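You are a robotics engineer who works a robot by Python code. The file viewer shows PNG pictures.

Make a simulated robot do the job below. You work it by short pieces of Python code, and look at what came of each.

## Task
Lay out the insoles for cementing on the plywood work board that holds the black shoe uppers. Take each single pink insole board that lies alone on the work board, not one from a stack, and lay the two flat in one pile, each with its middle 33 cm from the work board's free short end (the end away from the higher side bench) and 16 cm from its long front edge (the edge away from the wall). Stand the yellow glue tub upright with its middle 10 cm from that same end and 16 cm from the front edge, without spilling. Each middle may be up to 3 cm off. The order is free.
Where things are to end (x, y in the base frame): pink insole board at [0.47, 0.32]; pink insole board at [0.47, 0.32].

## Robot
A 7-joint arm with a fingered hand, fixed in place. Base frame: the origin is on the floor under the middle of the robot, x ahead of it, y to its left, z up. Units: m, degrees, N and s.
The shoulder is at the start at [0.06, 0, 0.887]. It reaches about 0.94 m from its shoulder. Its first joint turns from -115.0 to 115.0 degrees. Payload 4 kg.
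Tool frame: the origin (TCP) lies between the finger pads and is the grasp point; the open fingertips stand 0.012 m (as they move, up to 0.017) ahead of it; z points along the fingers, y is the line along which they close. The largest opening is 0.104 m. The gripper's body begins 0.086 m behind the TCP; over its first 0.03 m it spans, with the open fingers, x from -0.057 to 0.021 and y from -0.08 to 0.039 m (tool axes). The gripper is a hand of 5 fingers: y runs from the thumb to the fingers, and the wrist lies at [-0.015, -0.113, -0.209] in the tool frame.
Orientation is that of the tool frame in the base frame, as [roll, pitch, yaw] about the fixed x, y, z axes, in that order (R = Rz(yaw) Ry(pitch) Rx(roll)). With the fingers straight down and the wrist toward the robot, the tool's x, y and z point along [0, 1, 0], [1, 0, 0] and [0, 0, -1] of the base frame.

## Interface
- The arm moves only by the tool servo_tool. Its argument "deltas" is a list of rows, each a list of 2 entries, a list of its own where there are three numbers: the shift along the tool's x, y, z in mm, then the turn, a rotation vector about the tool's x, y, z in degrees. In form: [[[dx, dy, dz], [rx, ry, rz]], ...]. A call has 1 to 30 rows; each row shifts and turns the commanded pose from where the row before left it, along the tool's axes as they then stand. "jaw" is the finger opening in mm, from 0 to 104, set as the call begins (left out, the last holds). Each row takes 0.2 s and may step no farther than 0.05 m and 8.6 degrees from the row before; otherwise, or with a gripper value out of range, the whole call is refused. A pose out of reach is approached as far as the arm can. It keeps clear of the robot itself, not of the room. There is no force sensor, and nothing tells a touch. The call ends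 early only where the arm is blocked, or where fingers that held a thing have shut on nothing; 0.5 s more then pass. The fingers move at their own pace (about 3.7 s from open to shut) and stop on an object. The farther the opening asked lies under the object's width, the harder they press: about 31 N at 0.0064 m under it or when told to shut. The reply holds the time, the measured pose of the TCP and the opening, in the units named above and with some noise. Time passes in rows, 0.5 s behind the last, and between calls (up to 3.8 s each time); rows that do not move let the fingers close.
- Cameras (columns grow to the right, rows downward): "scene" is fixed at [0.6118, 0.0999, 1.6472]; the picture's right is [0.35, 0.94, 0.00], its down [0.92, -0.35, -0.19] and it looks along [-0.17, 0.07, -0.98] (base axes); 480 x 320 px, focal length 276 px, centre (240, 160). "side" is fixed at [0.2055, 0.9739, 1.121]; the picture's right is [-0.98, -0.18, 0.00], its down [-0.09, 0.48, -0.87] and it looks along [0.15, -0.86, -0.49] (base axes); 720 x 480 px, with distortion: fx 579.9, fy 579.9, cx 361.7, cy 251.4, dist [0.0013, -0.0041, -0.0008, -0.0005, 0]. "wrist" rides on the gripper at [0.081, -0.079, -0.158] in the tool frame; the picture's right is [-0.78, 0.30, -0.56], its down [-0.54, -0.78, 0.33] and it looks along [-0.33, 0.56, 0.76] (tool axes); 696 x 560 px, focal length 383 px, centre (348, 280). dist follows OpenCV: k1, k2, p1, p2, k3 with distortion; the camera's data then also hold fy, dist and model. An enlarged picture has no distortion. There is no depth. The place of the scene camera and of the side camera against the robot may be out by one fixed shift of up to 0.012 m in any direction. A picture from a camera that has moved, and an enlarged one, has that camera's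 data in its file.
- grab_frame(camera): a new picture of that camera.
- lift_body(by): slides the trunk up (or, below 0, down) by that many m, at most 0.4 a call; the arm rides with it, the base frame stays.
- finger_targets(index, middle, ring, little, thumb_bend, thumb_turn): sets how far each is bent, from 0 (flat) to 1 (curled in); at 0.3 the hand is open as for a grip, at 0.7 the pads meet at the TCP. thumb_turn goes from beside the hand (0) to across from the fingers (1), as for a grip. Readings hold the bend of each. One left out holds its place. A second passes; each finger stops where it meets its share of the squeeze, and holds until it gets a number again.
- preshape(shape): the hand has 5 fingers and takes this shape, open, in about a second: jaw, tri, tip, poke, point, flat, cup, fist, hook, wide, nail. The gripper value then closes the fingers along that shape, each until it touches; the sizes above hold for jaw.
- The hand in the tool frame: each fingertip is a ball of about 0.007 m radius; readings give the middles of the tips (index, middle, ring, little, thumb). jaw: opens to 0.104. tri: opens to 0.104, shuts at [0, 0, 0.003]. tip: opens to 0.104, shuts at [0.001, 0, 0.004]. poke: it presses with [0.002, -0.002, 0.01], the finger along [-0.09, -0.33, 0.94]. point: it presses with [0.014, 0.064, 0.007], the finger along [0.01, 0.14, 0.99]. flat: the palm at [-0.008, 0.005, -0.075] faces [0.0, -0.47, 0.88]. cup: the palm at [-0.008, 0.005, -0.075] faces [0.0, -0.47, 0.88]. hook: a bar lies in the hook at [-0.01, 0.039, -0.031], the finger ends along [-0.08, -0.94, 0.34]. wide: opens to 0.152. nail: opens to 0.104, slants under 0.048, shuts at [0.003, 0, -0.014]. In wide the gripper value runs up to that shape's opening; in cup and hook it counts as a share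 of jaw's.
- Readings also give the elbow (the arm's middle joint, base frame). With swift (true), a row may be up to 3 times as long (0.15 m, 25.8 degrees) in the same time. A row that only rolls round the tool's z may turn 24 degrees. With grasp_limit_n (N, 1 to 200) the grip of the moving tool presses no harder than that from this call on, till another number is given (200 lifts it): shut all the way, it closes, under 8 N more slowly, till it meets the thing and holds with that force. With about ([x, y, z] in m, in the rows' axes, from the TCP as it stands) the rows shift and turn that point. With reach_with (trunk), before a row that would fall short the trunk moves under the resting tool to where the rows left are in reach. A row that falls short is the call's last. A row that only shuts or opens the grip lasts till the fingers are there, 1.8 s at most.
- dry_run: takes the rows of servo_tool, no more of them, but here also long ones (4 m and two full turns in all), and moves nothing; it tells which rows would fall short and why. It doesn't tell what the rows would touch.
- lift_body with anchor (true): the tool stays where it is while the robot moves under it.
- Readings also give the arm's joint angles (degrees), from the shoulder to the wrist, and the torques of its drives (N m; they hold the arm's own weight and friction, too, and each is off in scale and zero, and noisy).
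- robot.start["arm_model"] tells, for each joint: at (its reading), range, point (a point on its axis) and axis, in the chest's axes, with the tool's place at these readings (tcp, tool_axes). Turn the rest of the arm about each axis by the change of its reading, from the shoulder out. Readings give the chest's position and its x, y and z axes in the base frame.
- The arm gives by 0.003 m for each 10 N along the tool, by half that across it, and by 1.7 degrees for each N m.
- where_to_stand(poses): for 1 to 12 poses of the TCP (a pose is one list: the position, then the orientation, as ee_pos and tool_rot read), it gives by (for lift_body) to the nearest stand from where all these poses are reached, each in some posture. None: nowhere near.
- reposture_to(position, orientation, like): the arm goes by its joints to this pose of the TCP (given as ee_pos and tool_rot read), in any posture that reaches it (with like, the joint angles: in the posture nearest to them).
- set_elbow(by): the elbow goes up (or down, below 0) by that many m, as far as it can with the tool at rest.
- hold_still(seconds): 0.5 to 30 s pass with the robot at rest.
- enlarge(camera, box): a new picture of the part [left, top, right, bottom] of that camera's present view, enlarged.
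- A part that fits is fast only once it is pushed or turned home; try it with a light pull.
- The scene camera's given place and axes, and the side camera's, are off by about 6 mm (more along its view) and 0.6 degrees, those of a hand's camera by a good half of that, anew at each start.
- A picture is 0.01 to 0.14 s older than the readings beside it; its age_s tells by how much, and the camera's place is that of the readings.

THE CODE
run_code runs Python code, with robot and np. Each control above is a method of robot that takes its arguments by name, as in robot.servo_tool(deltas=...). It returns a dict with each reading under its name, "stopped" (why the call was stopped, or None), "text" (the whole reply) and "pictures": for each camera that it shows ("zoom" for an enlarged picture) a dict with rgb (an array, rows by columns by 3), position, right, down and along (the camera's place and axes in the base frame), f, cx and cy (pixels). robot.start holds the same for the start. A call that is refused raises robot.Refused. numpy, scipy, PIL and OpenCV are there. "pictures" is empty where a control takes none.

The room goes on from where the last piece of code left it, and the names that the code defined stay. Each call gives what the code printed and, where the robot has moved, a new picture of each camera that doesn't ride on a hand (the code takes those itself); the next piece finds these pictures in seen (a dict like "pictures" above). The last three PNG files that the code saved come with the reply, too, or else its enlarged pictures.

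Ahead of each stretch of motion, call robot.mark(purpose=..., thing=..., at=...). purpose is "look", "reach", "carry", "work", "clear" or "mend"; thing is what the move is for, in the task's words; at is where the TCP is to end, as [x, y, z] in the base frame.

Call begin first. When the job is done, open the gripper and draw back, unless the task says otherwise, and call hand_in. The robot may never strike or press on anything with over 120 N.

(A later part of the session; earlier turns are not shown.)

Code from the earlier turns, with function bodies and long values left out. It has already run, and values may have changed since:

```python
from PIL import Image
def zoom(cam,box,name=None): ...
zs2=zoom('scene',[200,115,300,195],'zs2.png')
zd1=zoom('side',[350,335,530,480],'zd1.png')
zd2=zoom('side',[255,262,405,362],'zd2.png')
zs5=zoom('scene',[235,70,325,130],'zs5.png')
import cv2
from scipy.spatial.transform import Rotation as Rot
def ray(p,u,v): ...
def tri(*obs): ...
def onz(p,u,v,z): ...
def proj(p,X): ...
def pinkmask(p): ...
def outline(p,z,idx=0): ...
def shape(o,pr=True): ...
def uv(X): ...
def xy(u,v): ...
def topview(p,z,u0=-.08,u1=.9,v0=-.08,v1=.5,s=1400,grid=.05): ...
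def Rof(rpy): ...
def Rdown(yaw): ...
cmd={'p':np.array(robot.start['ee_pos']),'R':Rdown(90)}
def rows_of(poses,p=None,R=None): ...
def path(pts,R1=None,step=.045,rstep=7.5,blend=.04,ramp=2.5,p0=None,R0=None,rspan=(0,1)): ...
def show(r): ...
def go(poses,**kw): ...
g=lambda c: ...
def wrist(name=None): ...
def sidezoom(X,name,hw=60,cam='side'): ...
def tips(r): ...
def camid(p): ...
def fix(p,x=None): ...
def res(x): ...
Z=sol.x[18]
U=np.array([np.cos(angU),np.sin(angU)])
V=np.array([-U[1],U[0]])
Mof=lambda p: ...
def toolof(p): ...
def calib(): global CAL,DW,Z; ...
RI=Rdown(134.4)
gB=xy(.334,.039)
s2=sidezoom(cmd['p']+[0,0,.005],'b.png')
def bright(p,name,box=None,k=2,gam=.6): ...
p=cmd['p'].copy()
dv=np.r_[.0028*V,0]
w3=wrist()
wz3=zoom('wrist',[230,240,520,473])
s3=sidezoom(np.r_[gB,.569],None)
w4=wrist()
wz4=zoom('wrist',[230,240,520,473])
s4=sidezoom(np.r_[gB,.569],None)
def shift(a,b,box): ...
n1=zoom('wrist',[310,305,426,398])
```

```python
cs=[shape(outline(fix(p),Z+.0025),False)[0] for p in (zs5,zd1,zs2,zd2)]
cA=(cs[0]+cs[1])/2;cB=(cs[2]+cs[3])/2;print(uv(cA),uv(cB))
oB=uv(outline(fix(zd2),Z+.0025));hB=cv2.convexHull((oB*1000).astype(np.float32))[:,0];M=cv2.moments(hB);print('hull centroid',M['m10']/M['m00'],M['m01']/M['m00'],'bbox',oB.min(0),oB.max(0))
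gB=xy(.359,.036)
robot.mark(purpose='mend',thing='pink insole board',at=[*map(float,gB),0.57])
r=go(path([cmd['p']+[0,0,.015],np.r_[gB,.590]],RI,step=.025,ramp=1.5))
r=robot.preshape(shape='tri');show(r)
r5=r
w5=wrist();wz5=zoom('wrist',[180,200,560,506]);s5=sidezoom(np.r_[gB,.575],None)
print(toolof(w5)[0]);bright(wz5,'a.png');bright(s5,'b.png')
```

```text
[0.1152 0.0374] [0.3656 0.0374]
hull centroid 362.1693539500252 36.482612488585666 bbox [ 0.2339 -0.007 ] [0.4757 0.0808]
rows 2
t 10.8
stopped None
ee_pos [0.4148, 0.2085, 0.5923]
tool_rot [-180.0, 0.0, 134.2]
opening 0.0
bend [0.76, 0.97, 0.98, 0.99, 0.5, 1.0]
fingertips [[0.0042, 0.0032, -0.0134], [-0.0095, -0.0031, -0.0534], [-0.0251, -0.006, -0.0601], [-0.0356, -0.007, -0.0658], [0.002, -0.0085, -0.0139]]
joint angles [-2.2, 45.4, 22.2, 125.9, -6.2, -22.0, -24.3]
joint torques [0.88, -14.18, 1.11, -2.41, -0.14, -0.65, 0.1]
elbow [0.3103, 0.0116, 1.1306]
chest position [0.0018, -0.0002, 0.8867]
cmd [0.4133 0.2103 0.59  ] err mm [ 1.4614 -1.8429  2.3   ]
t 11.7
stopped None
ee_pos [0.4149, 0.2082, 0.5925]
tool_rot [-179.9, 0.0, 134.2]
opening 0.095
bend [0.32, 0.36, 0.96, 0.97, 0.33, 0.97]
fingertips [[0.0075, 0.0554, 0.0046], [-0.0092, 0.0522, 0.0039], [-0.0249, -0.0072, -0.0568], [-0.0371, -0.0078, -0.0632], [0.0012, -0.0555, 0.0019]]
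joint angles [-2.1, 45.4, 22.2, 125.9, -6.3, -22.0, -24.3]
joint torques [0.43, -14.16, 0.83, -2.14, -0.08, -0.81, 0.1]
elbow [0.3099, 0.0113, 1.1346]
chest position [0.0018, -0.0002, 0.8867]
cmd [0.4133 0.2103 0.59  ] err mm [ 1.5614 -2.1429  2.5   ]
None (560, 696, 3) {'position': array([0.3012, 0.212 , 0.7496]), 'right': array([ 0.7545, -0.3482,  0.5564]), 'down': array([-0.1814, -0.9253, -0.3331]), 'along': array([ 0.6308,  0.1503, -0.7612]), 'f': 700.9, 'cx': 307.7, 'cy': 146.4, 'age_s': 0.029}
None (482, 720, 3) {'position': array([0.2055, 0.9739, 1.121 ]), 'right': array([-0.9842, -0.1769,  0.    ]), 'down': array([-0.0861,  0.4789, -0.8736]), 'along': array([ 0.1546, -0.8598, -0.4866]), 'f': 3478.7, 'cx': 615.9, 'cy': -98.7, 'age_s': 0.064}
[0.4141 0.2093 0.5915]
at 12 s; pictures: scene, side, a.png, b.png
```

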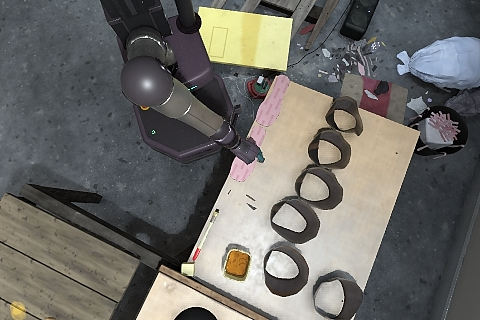

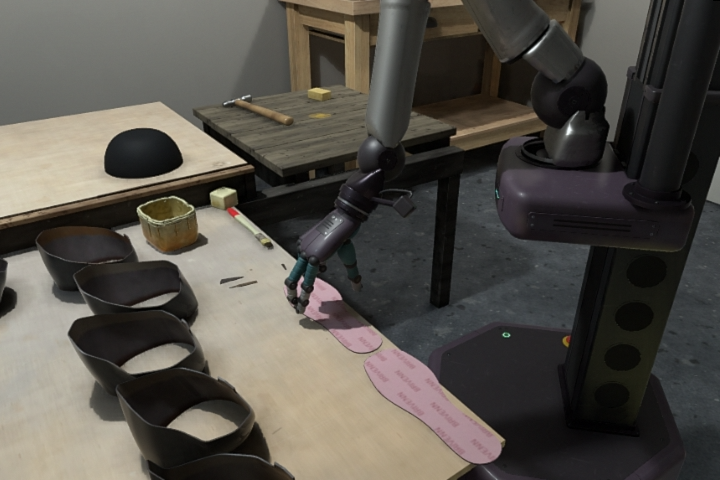

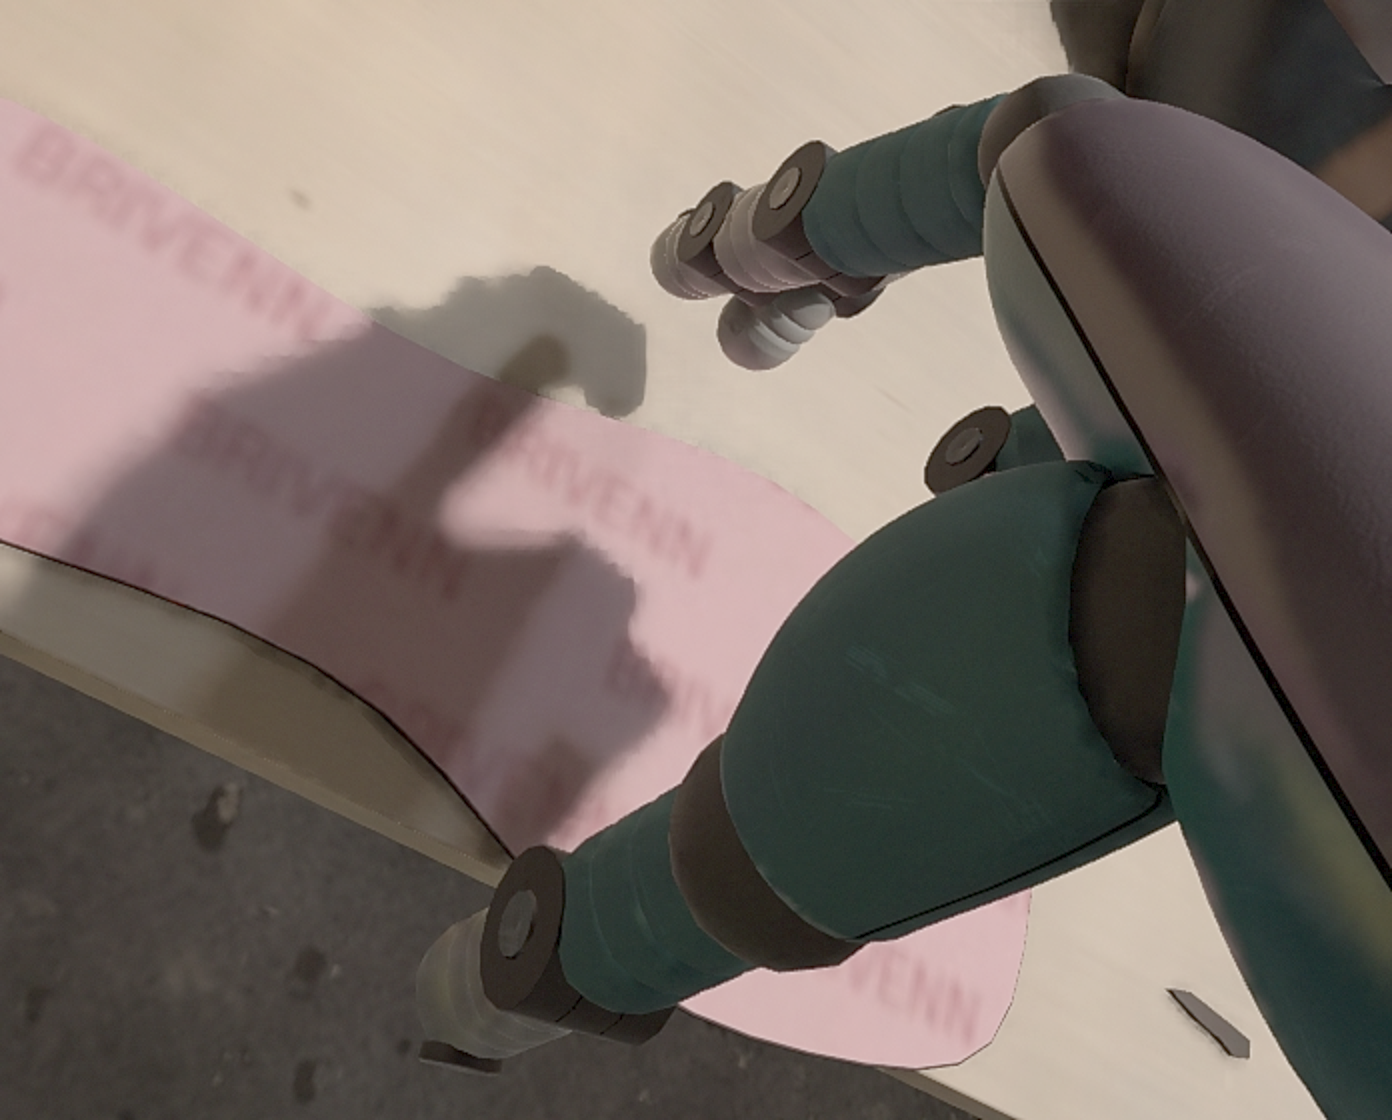

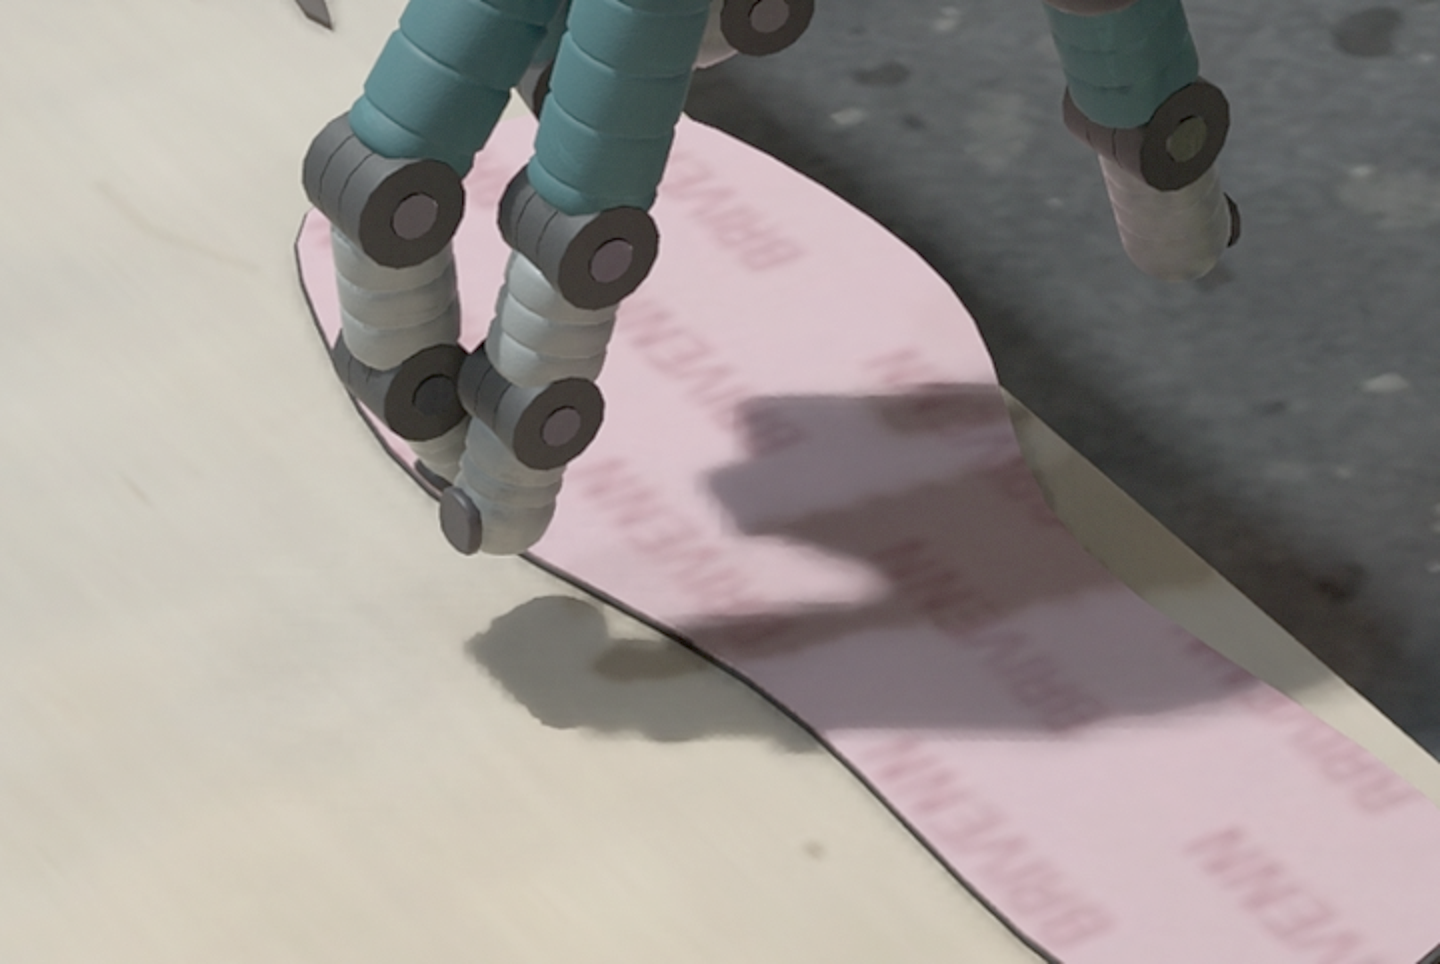

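```python
def anchor(r,w=None):
    p=np.array(r['ee_pos'])
    if w is not None:p=(p+toolof(w)[0])/2
    cmd['p']=p
gB=xy(.3635,.0365)
robot.mark(purpose='reach',thing='pink insole board',at=[*map(float,gB),0.569])
r=robot.preshape(shape='tip');show(r)
cmd['p']=(np.array(r['ee_pos'])+r5['ee_pos']+toolof(w5)[0])/3
RT=Rdown(135)*Rot.from_rotvec([-2.7,0,0],degrees=True)
r6=go(path([np.r_[gB,.569]],RT,step=.008,ramp=1.5),jaw=90)
def look(X=None,k=2):
    w=wrist();wz=zoom('wrist',[180,200,560,506]);s=sidezoom(cmd['p'] if X is None else X,None)
    t=toolof(w)[0];print('cam tcp',t,uv(t));bright(wz,'a.png');bright(s,'b.png');return w,wz,s
def zoom(cam,box,name=None):
    p=robot.enlarge(camera=cam,box=box)['pictures']['zoom']
    if name: Image.fromarray(p['rgb']).save(name)
    return p
def tipuv(r):
    T=tips(r)[[0,4]];print('tips uvh',np.c_[uv(T),T[:,2]-Z])
L6=look();tipuv(r6)
```

```text
t 12.6
stopped None
ee_pos [0.4149, 0.2082, 0.5925]
tool_rot [-180.0, 0.0, 134.2]
opening 0.0998
bend [0.33, 0.9, 0.95, 0.96, 0.3, 0.97]
fingertips [[0.0012, 0.054, 0.0041], [-0.0087, -0.0044, -0.0422], [-0.0249, -0.0067, -0.0562], [-0.0363, -0.0091, -0.0617], [0.0, -0.0587, 0.0019]]
joint angles [-2.1, 45.4, 22.2, 126.0, -6.3, -22.0, -24.3]
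joint torques [-0.12, -13.34, 1.27, -2.52, -0.06, -0.77, 0.1]
elbow [0.3099, 0.0113, 1.1346]
chest position [0.0018, -0.0002, 0.8867]
cmd [0.4133 0.2103 0.59  ] err mm [ 1.5614 -2.1429  2.5   ]
rows 5
t 14.2
stopped None
ee_pos [0.4145, 0.2056, 0.5688]
tool_rot [177.5, 0.1, 135.3]
opening 0.0934
bend [0.34, 0.93, 0.95, 0.96, 0.34, 0.98]
fingertips [[-0.0002, 0.0528, 0.0034], [-0.0087, -0.0039, -0.047], [-0.0249, -0.0067, -0.0562], [-0.0363, -0.0091, -0.0617], [0.0007, -0.0533, 0.0034]]
joint angles [-0.3, 51.2, 22.1, 125.7, -10.2, -28.6, -25.4]
joint torques [0.14, -14.14, 0.67, -1.67, -0.12, -0.72, 0.18]
elbow [0.3327, -0.0004, 1.1066]
chest position [0.0019, -0.0003, 0.8867]
cmd [0.4169 0.2075 0.569 ] err mm [-2.3745 -1.915  -0.2   ]
cam tcp [0.4136 0.2076 0.5693] [0.3612 0.0343]
tips uvh [[ 0.3631  0.0864  0.0082]
 [ 0.3628 -0.0196  0.0036]]
at 14 s; pictures: scene, side, a.png, b.png
```

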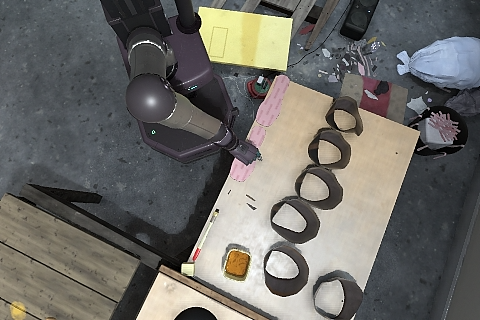

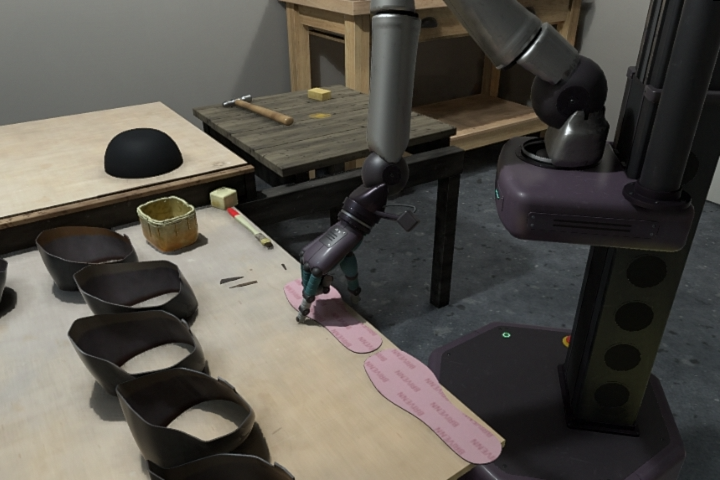

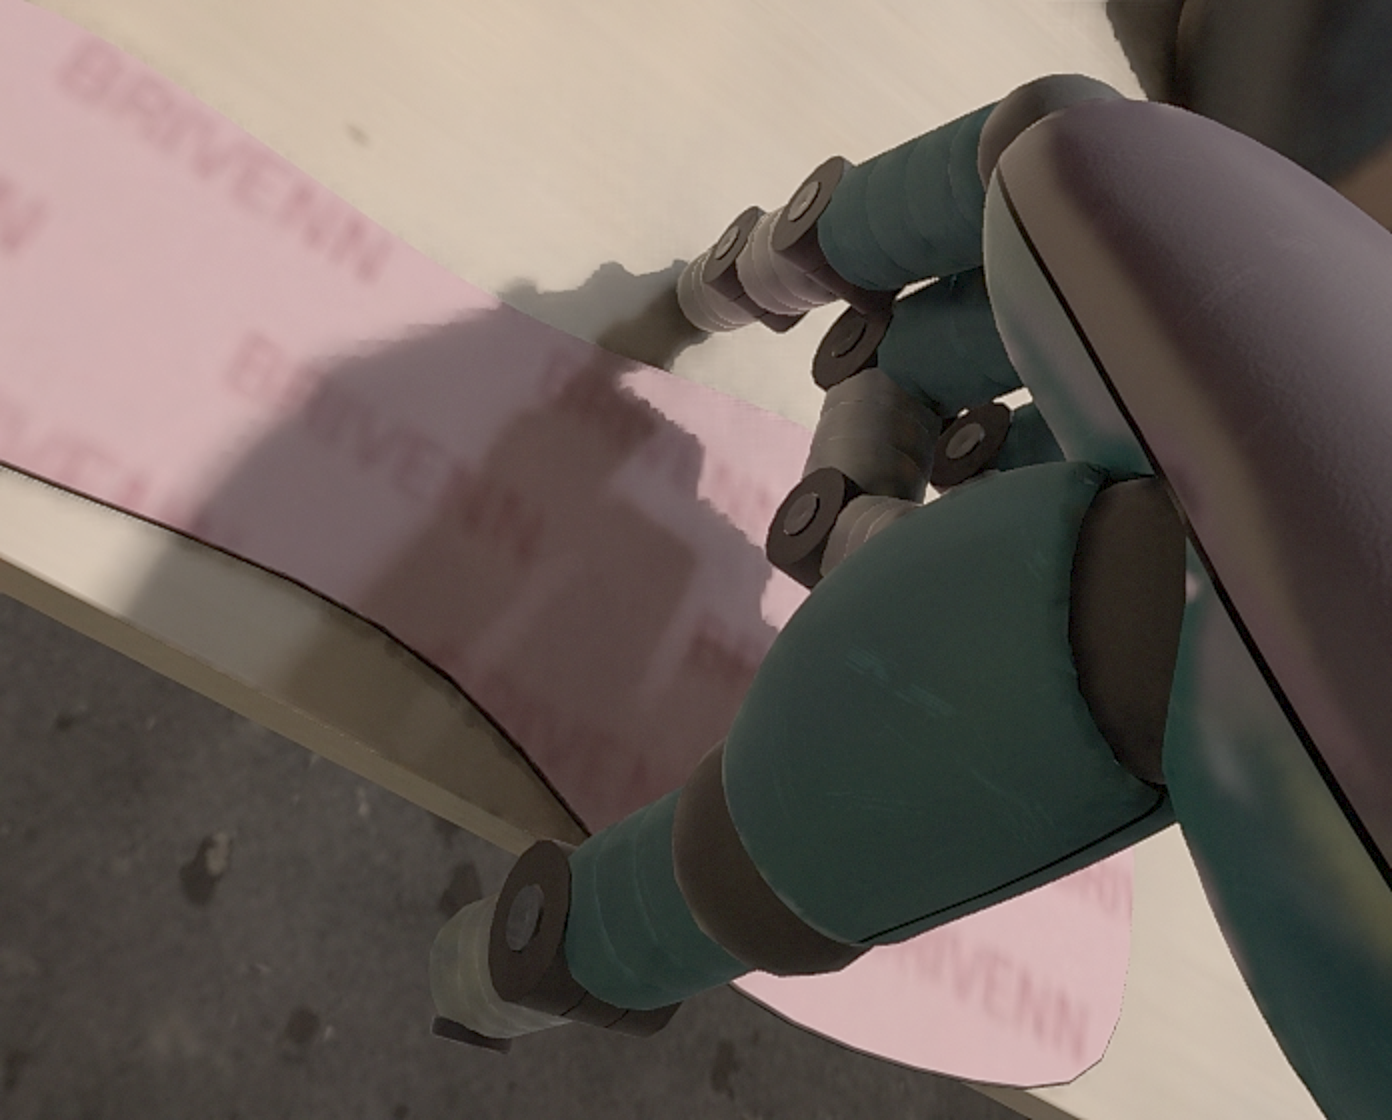

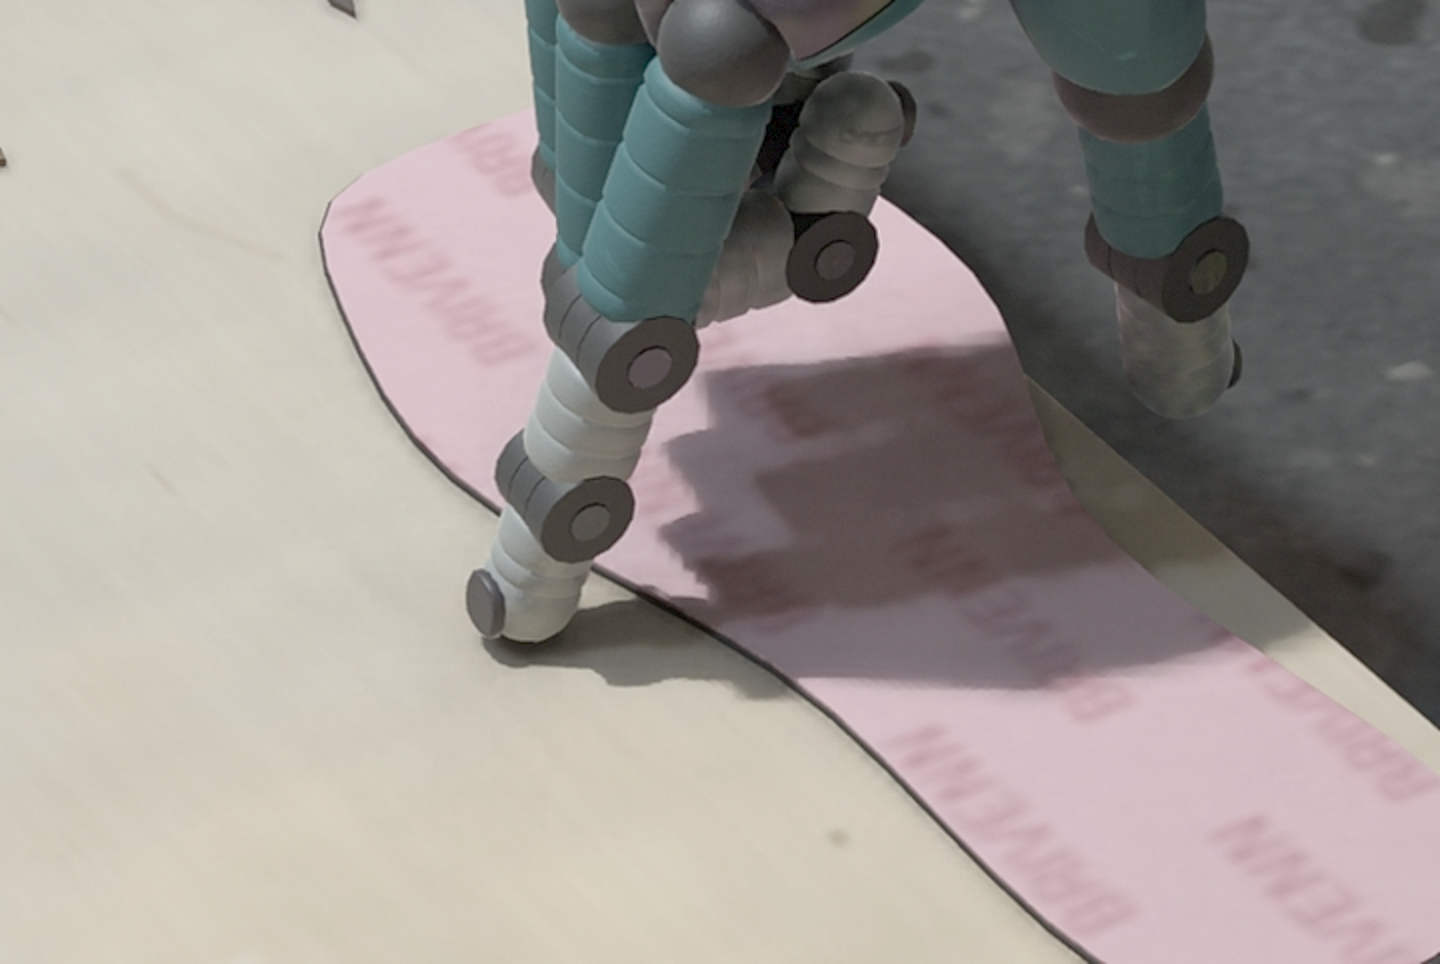

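```python
def tt(L,a,b):
    X,e=tri((fix(L[1]),a[0]/2,a[1]/2),(fix(L[2]),b[0]/2,b[1]/2));print(uv(X),round(X[2]-Z,4),e);return X
tt(L6,(715,295),(533,597));tt(L6,(487,975),(1179,366))
print(robot.dry_run(deltas=[[[0,0,0],[0,0,0]]])['text'])
n1=zoom('wrist',[320,235,436,328]);bright(n1,'a.png',gam=.7)
bright(L6[2],'b.png',(200,230,380,360),7)
```

```text
[0.3616 0.0884] 0.0065 [0.0002, 0.0002]
[ 0.3631 -0.0187] 0.0015 [0.0006, 0.0006]
every row is in reach
fingertips at the last pose, as now bent (base frame): [[0.453, 0.246, 0.567], [0.417, 0.197, 0.615], [0.426, 0.183, 0.624], [0.432, 0.174, 0.63], [0.378, 0.171, 0.563]]
at 14 s; pictures: scene, side, a.png, b.png
```

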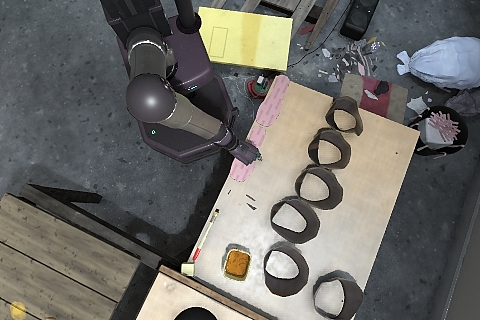

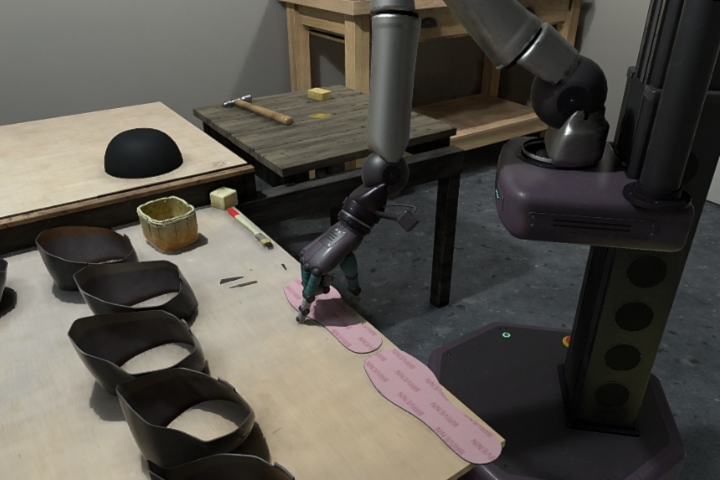

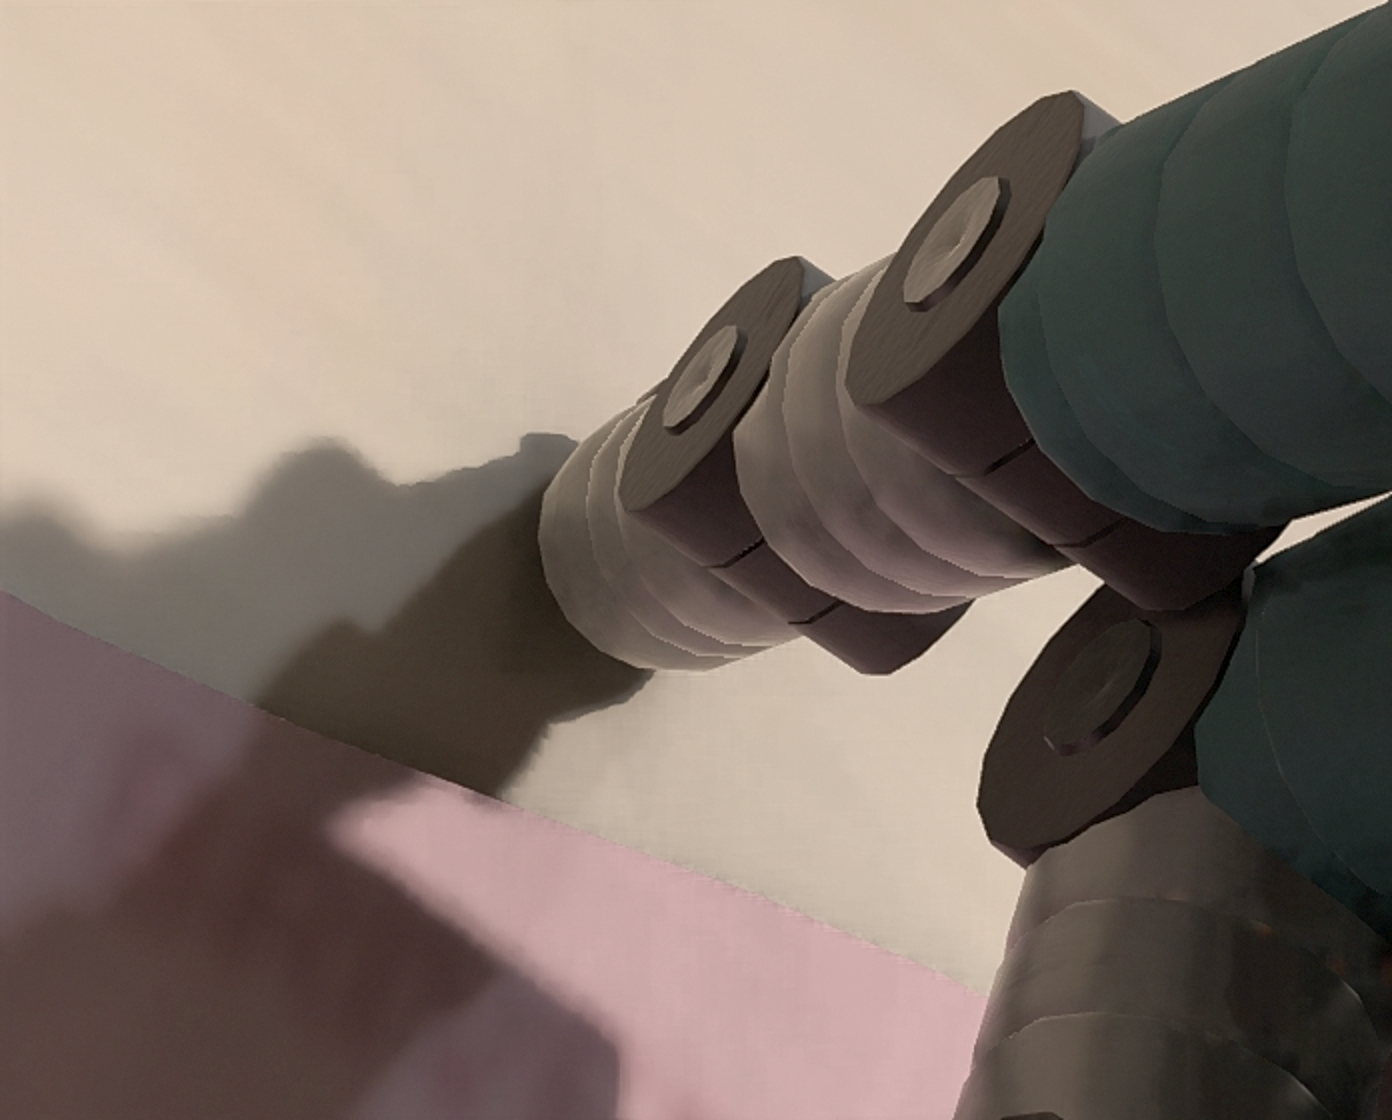

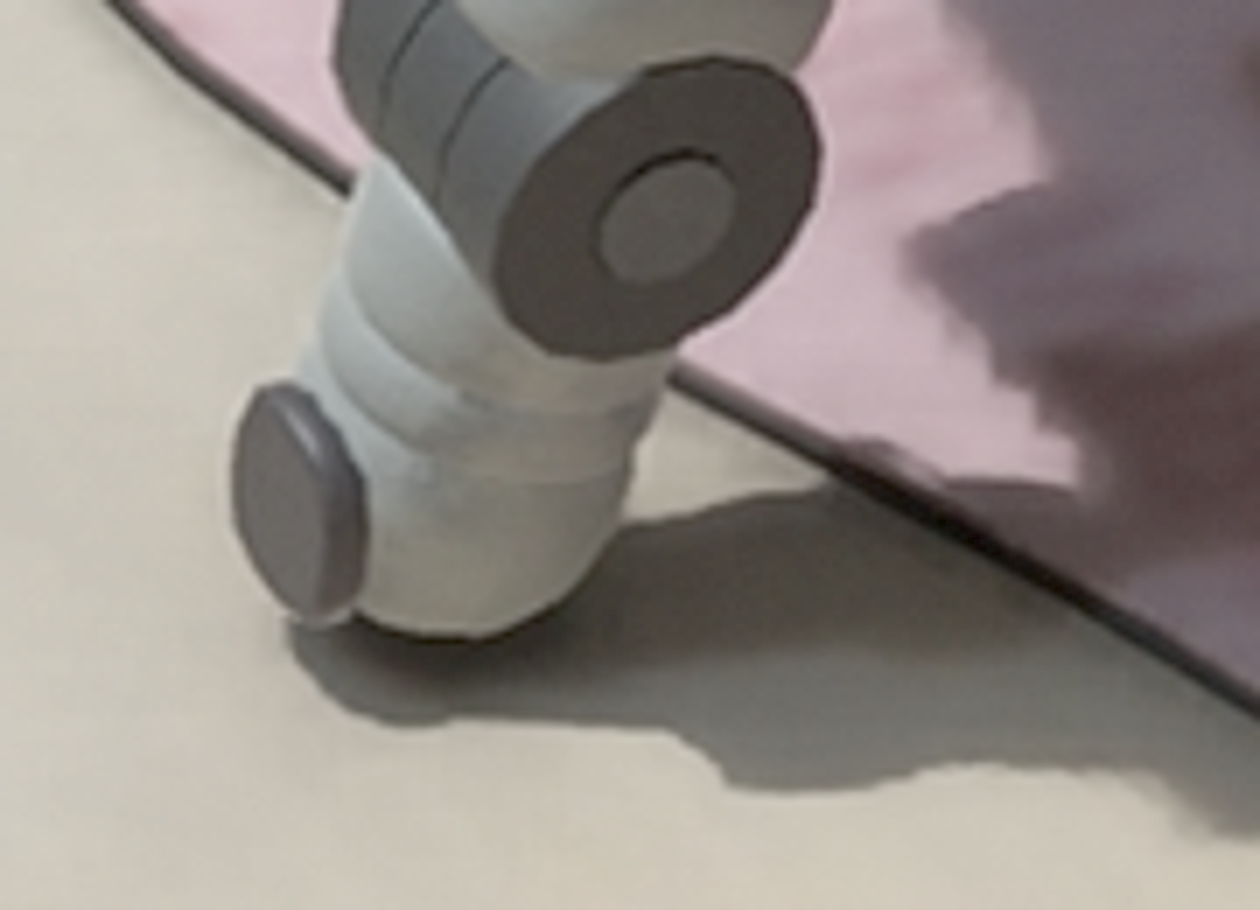

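```python
p=cmd['p']+np.r_[-.015*V+.001*U,0]
robot.mark(purpose='work',thing='pink insole board',at=[float(x) for x in p])
r7=go(path([p],RT,step=.005,ramp=1.2))
L7=look(np.r_[gB,.569]);tipuv(r7)
def ins(p,z=None,idx=0):
    c,a,s,t=shape(outline(fix(p),Z+.0025 if z is None else z,idx),False);print('insole',c,uv(c),np.degrees(a),round(s.min()),round(s.max()));return c,a
def tmatch(a,b,box,z):
    T=a['rgb'][box[1]:box[3],box[0]:box[2]];m=cv2.matchTemplate(b['rgb'],T,cv2.TM_CCOEFF_NORMED);_,sc,_,l=cv2.minMaxLoc(m)
    h=np.array([box[2]-box[0],box[3]-box[1]])/2
    A=onz(fix(a),*(np.array(box[:2])+h),z);B=onz(fix(b),*(np.array(l)+h),z);print('moved',(uv(B)-uv(A))*1000,sc)
tmatch(L6[2],L7[2],(150,70,215,150),Z);tmatch(L6[2],L7[2],(390,345,500,440),Z)
```

```text
rows 5
t 15.6
stopped None
ee_pos [0.4051, 0.1964, 0.5682]
tool_rot [177.4, 0.0, 135.2]
opening 0.091
bend [0.35, 0.93, 0.95, 0.96, 0.34, 0.98]
fingertips [[-0.0001, 0.052, 0.0046], [-0.0087, -0.0039, -0.047], [-0.0249, -0.0067, -0.0562], [-0.0363, -0.0091, -0.0617], [0.0007, -0.0533, 0.0034]]
joint angles [1.3, 51.1, 22.0, 127.9, -11.8, -30.2, -25.5]
joint torques [0.51, -14.68, 0.73, -1.44, -0.18, -0.73, 0.1]
elbow [0.3316, -0.0054, 1.1081]
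chest position [0.0018, -0.0003, 0.8867]
cmd [0.407  0.1962 0.569 ] err mm [-1.8766  0.2001 -0.8   ]
cam tcp [0.404  0.1975 0.5682] [0.3615 0.0203]
tips uvh [[ 0.363   0.0725  0.0065]
 [ 0.3625 -0.0328  0.0029]]
moved [ 1.1687 -7.019 ] 0.9371665716171265
moved [ 1.8561 -4.8855] 0.9437880516052246
at 16 s; pictures: scene, side, a.png, b.png
```

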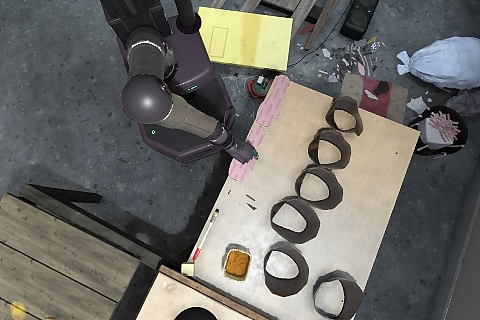

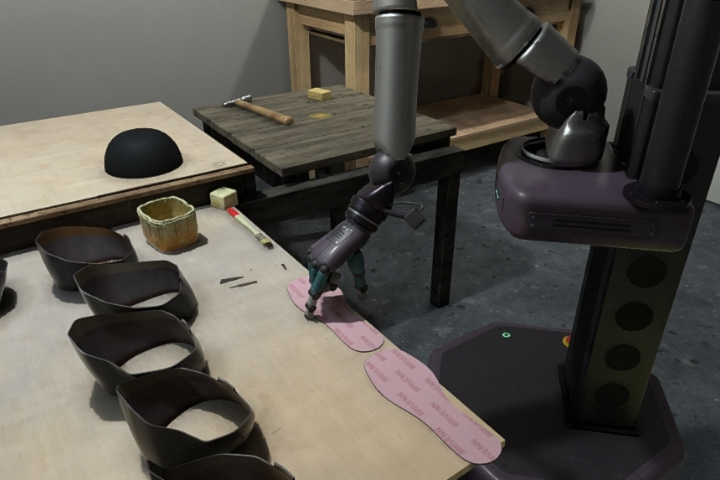

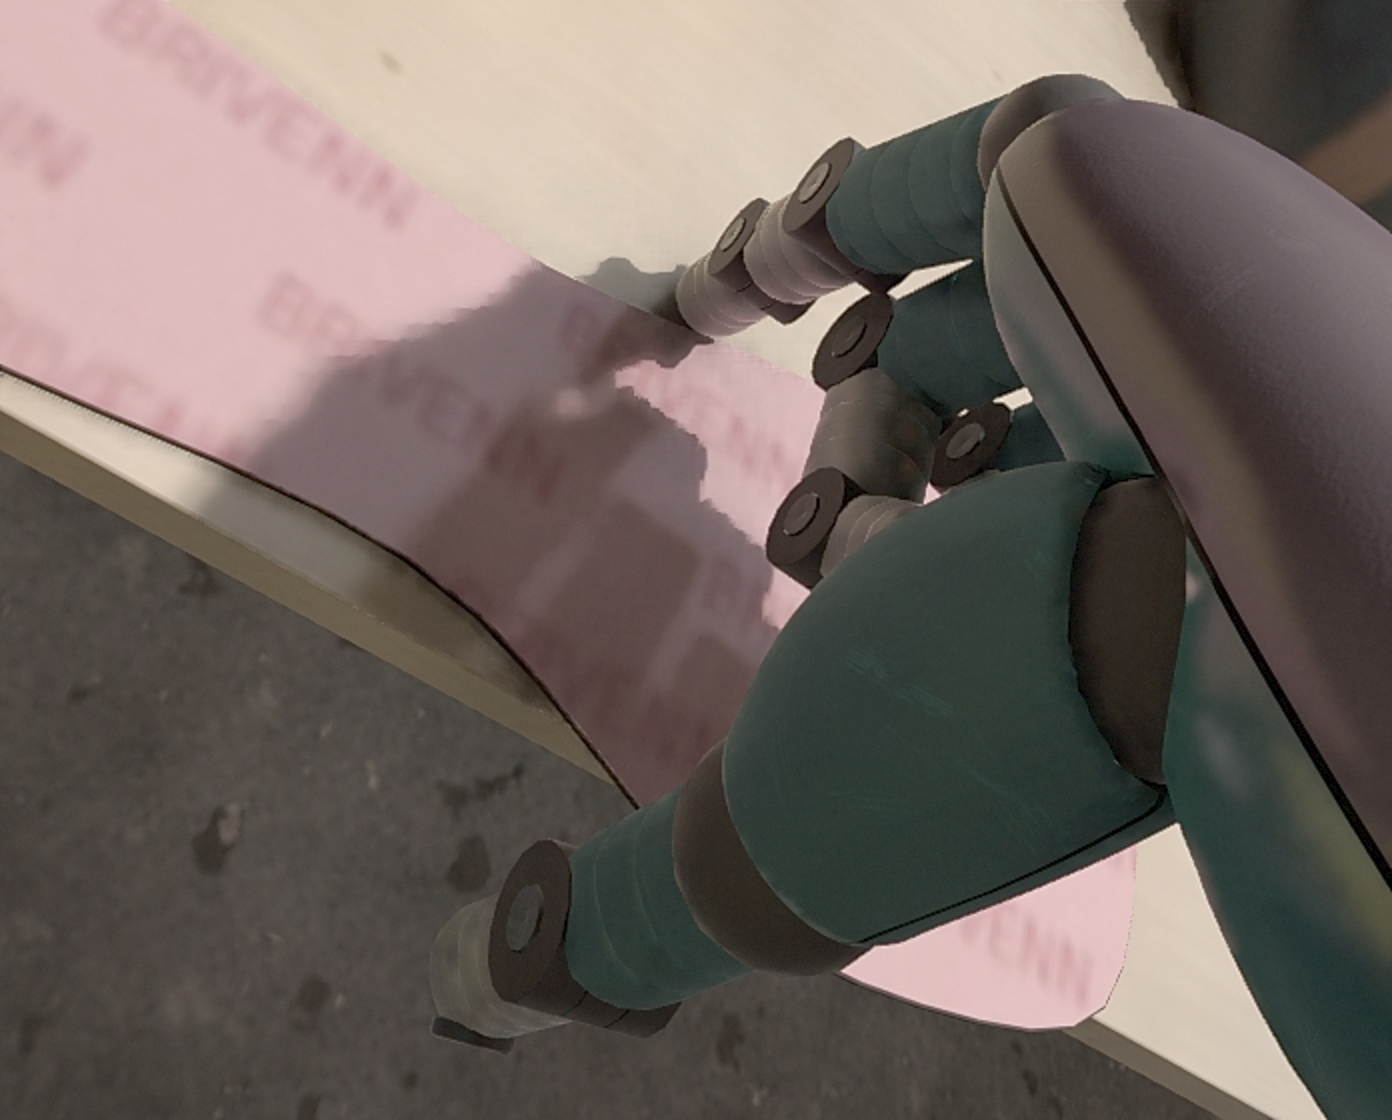

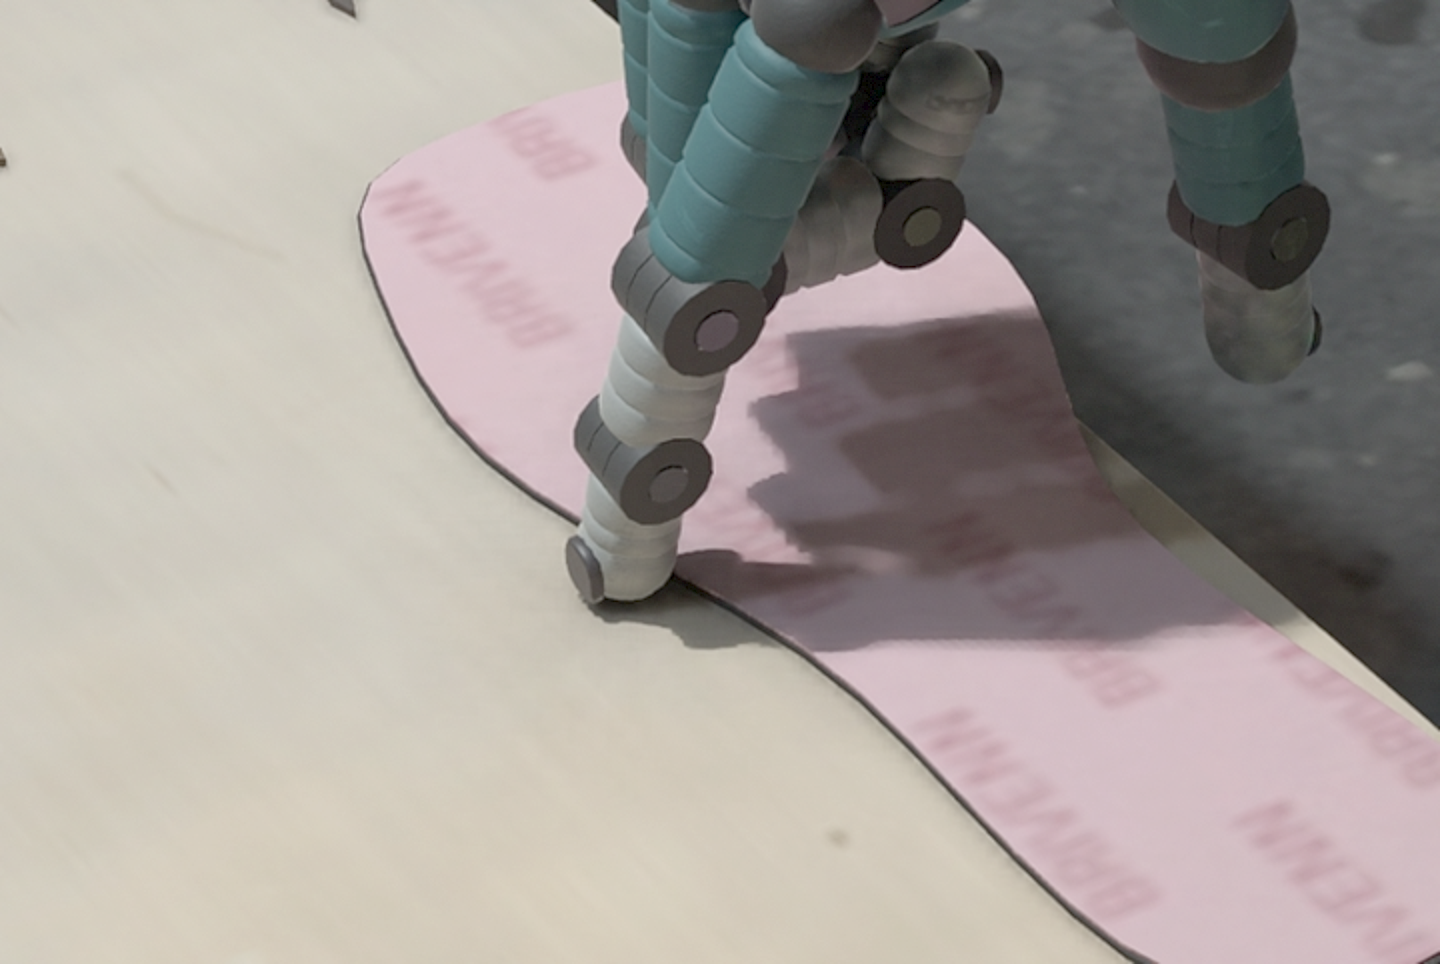

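```python
p=cmd['p']+np.r_[-.004*V+.001*U,0]
robot.mark(purpose='reach',thing='pink insole board',at=[float(x) for x in p])
ps=path([p],RT,step=.002,ramp=1.2);ps+=[ps[-1]]*(6-len(ps))
r8=go(ps,jaw=54,grasp_limit_n=4)
L8=look(np.r_[gB,.569]);tipuv(r8)
tmatch(L6[2],L8[2],(150,70,215,150),Z);tmatch(L6[2],L8[2],(390,345,500,440),Z)
```

```text
rows 6
t 17.6
stopped None
ee_pos [0.4049, 0.1932, 0.5691]
tool_rot [177.1, 0.0, 135.2]
opening 0.0575
bend [0.47, 0.98, 0.99, 1.0, 0.48, 1.0]
fingertips [[-0.0002, 0.0358, 0.0036], [-0.0089, -0.0042, -0.0546], [-0.0247, -0.0054, -0.0621], [-0.0356, -0.0064, -0.0678], [0.0, -0.0359, 0.0035]]
joint angles [2.0, 50.9, 22.1, 128.5, -12.4, -30.7, -25.4]
joint torques [0.42, -12.69, -0.23, -0.49, 0.06, 0.1, 0.01]
elbow [0.3315, -0.0089, 1.1104]
chest position [0.0017, -0.0003, 0.8867]
cmd [0.4049 0.1927 0.569 ] err mm [0.0443 0.5359 0.1   ]
cam tcp [0.4032 0.1939 0.5711] [0.3634 0.0173]
tips uvh [[ 0.3652  0.0538  0.0078]
 [ 0.3653 -0.0178  0.0043]]
moved [  2.0818 -19.4046] 0.9324951171875
moved [  2.3312 -16.475 ] 0.9694805145263672
at 18 s; pictures: scene, side, a.png, b.png
```

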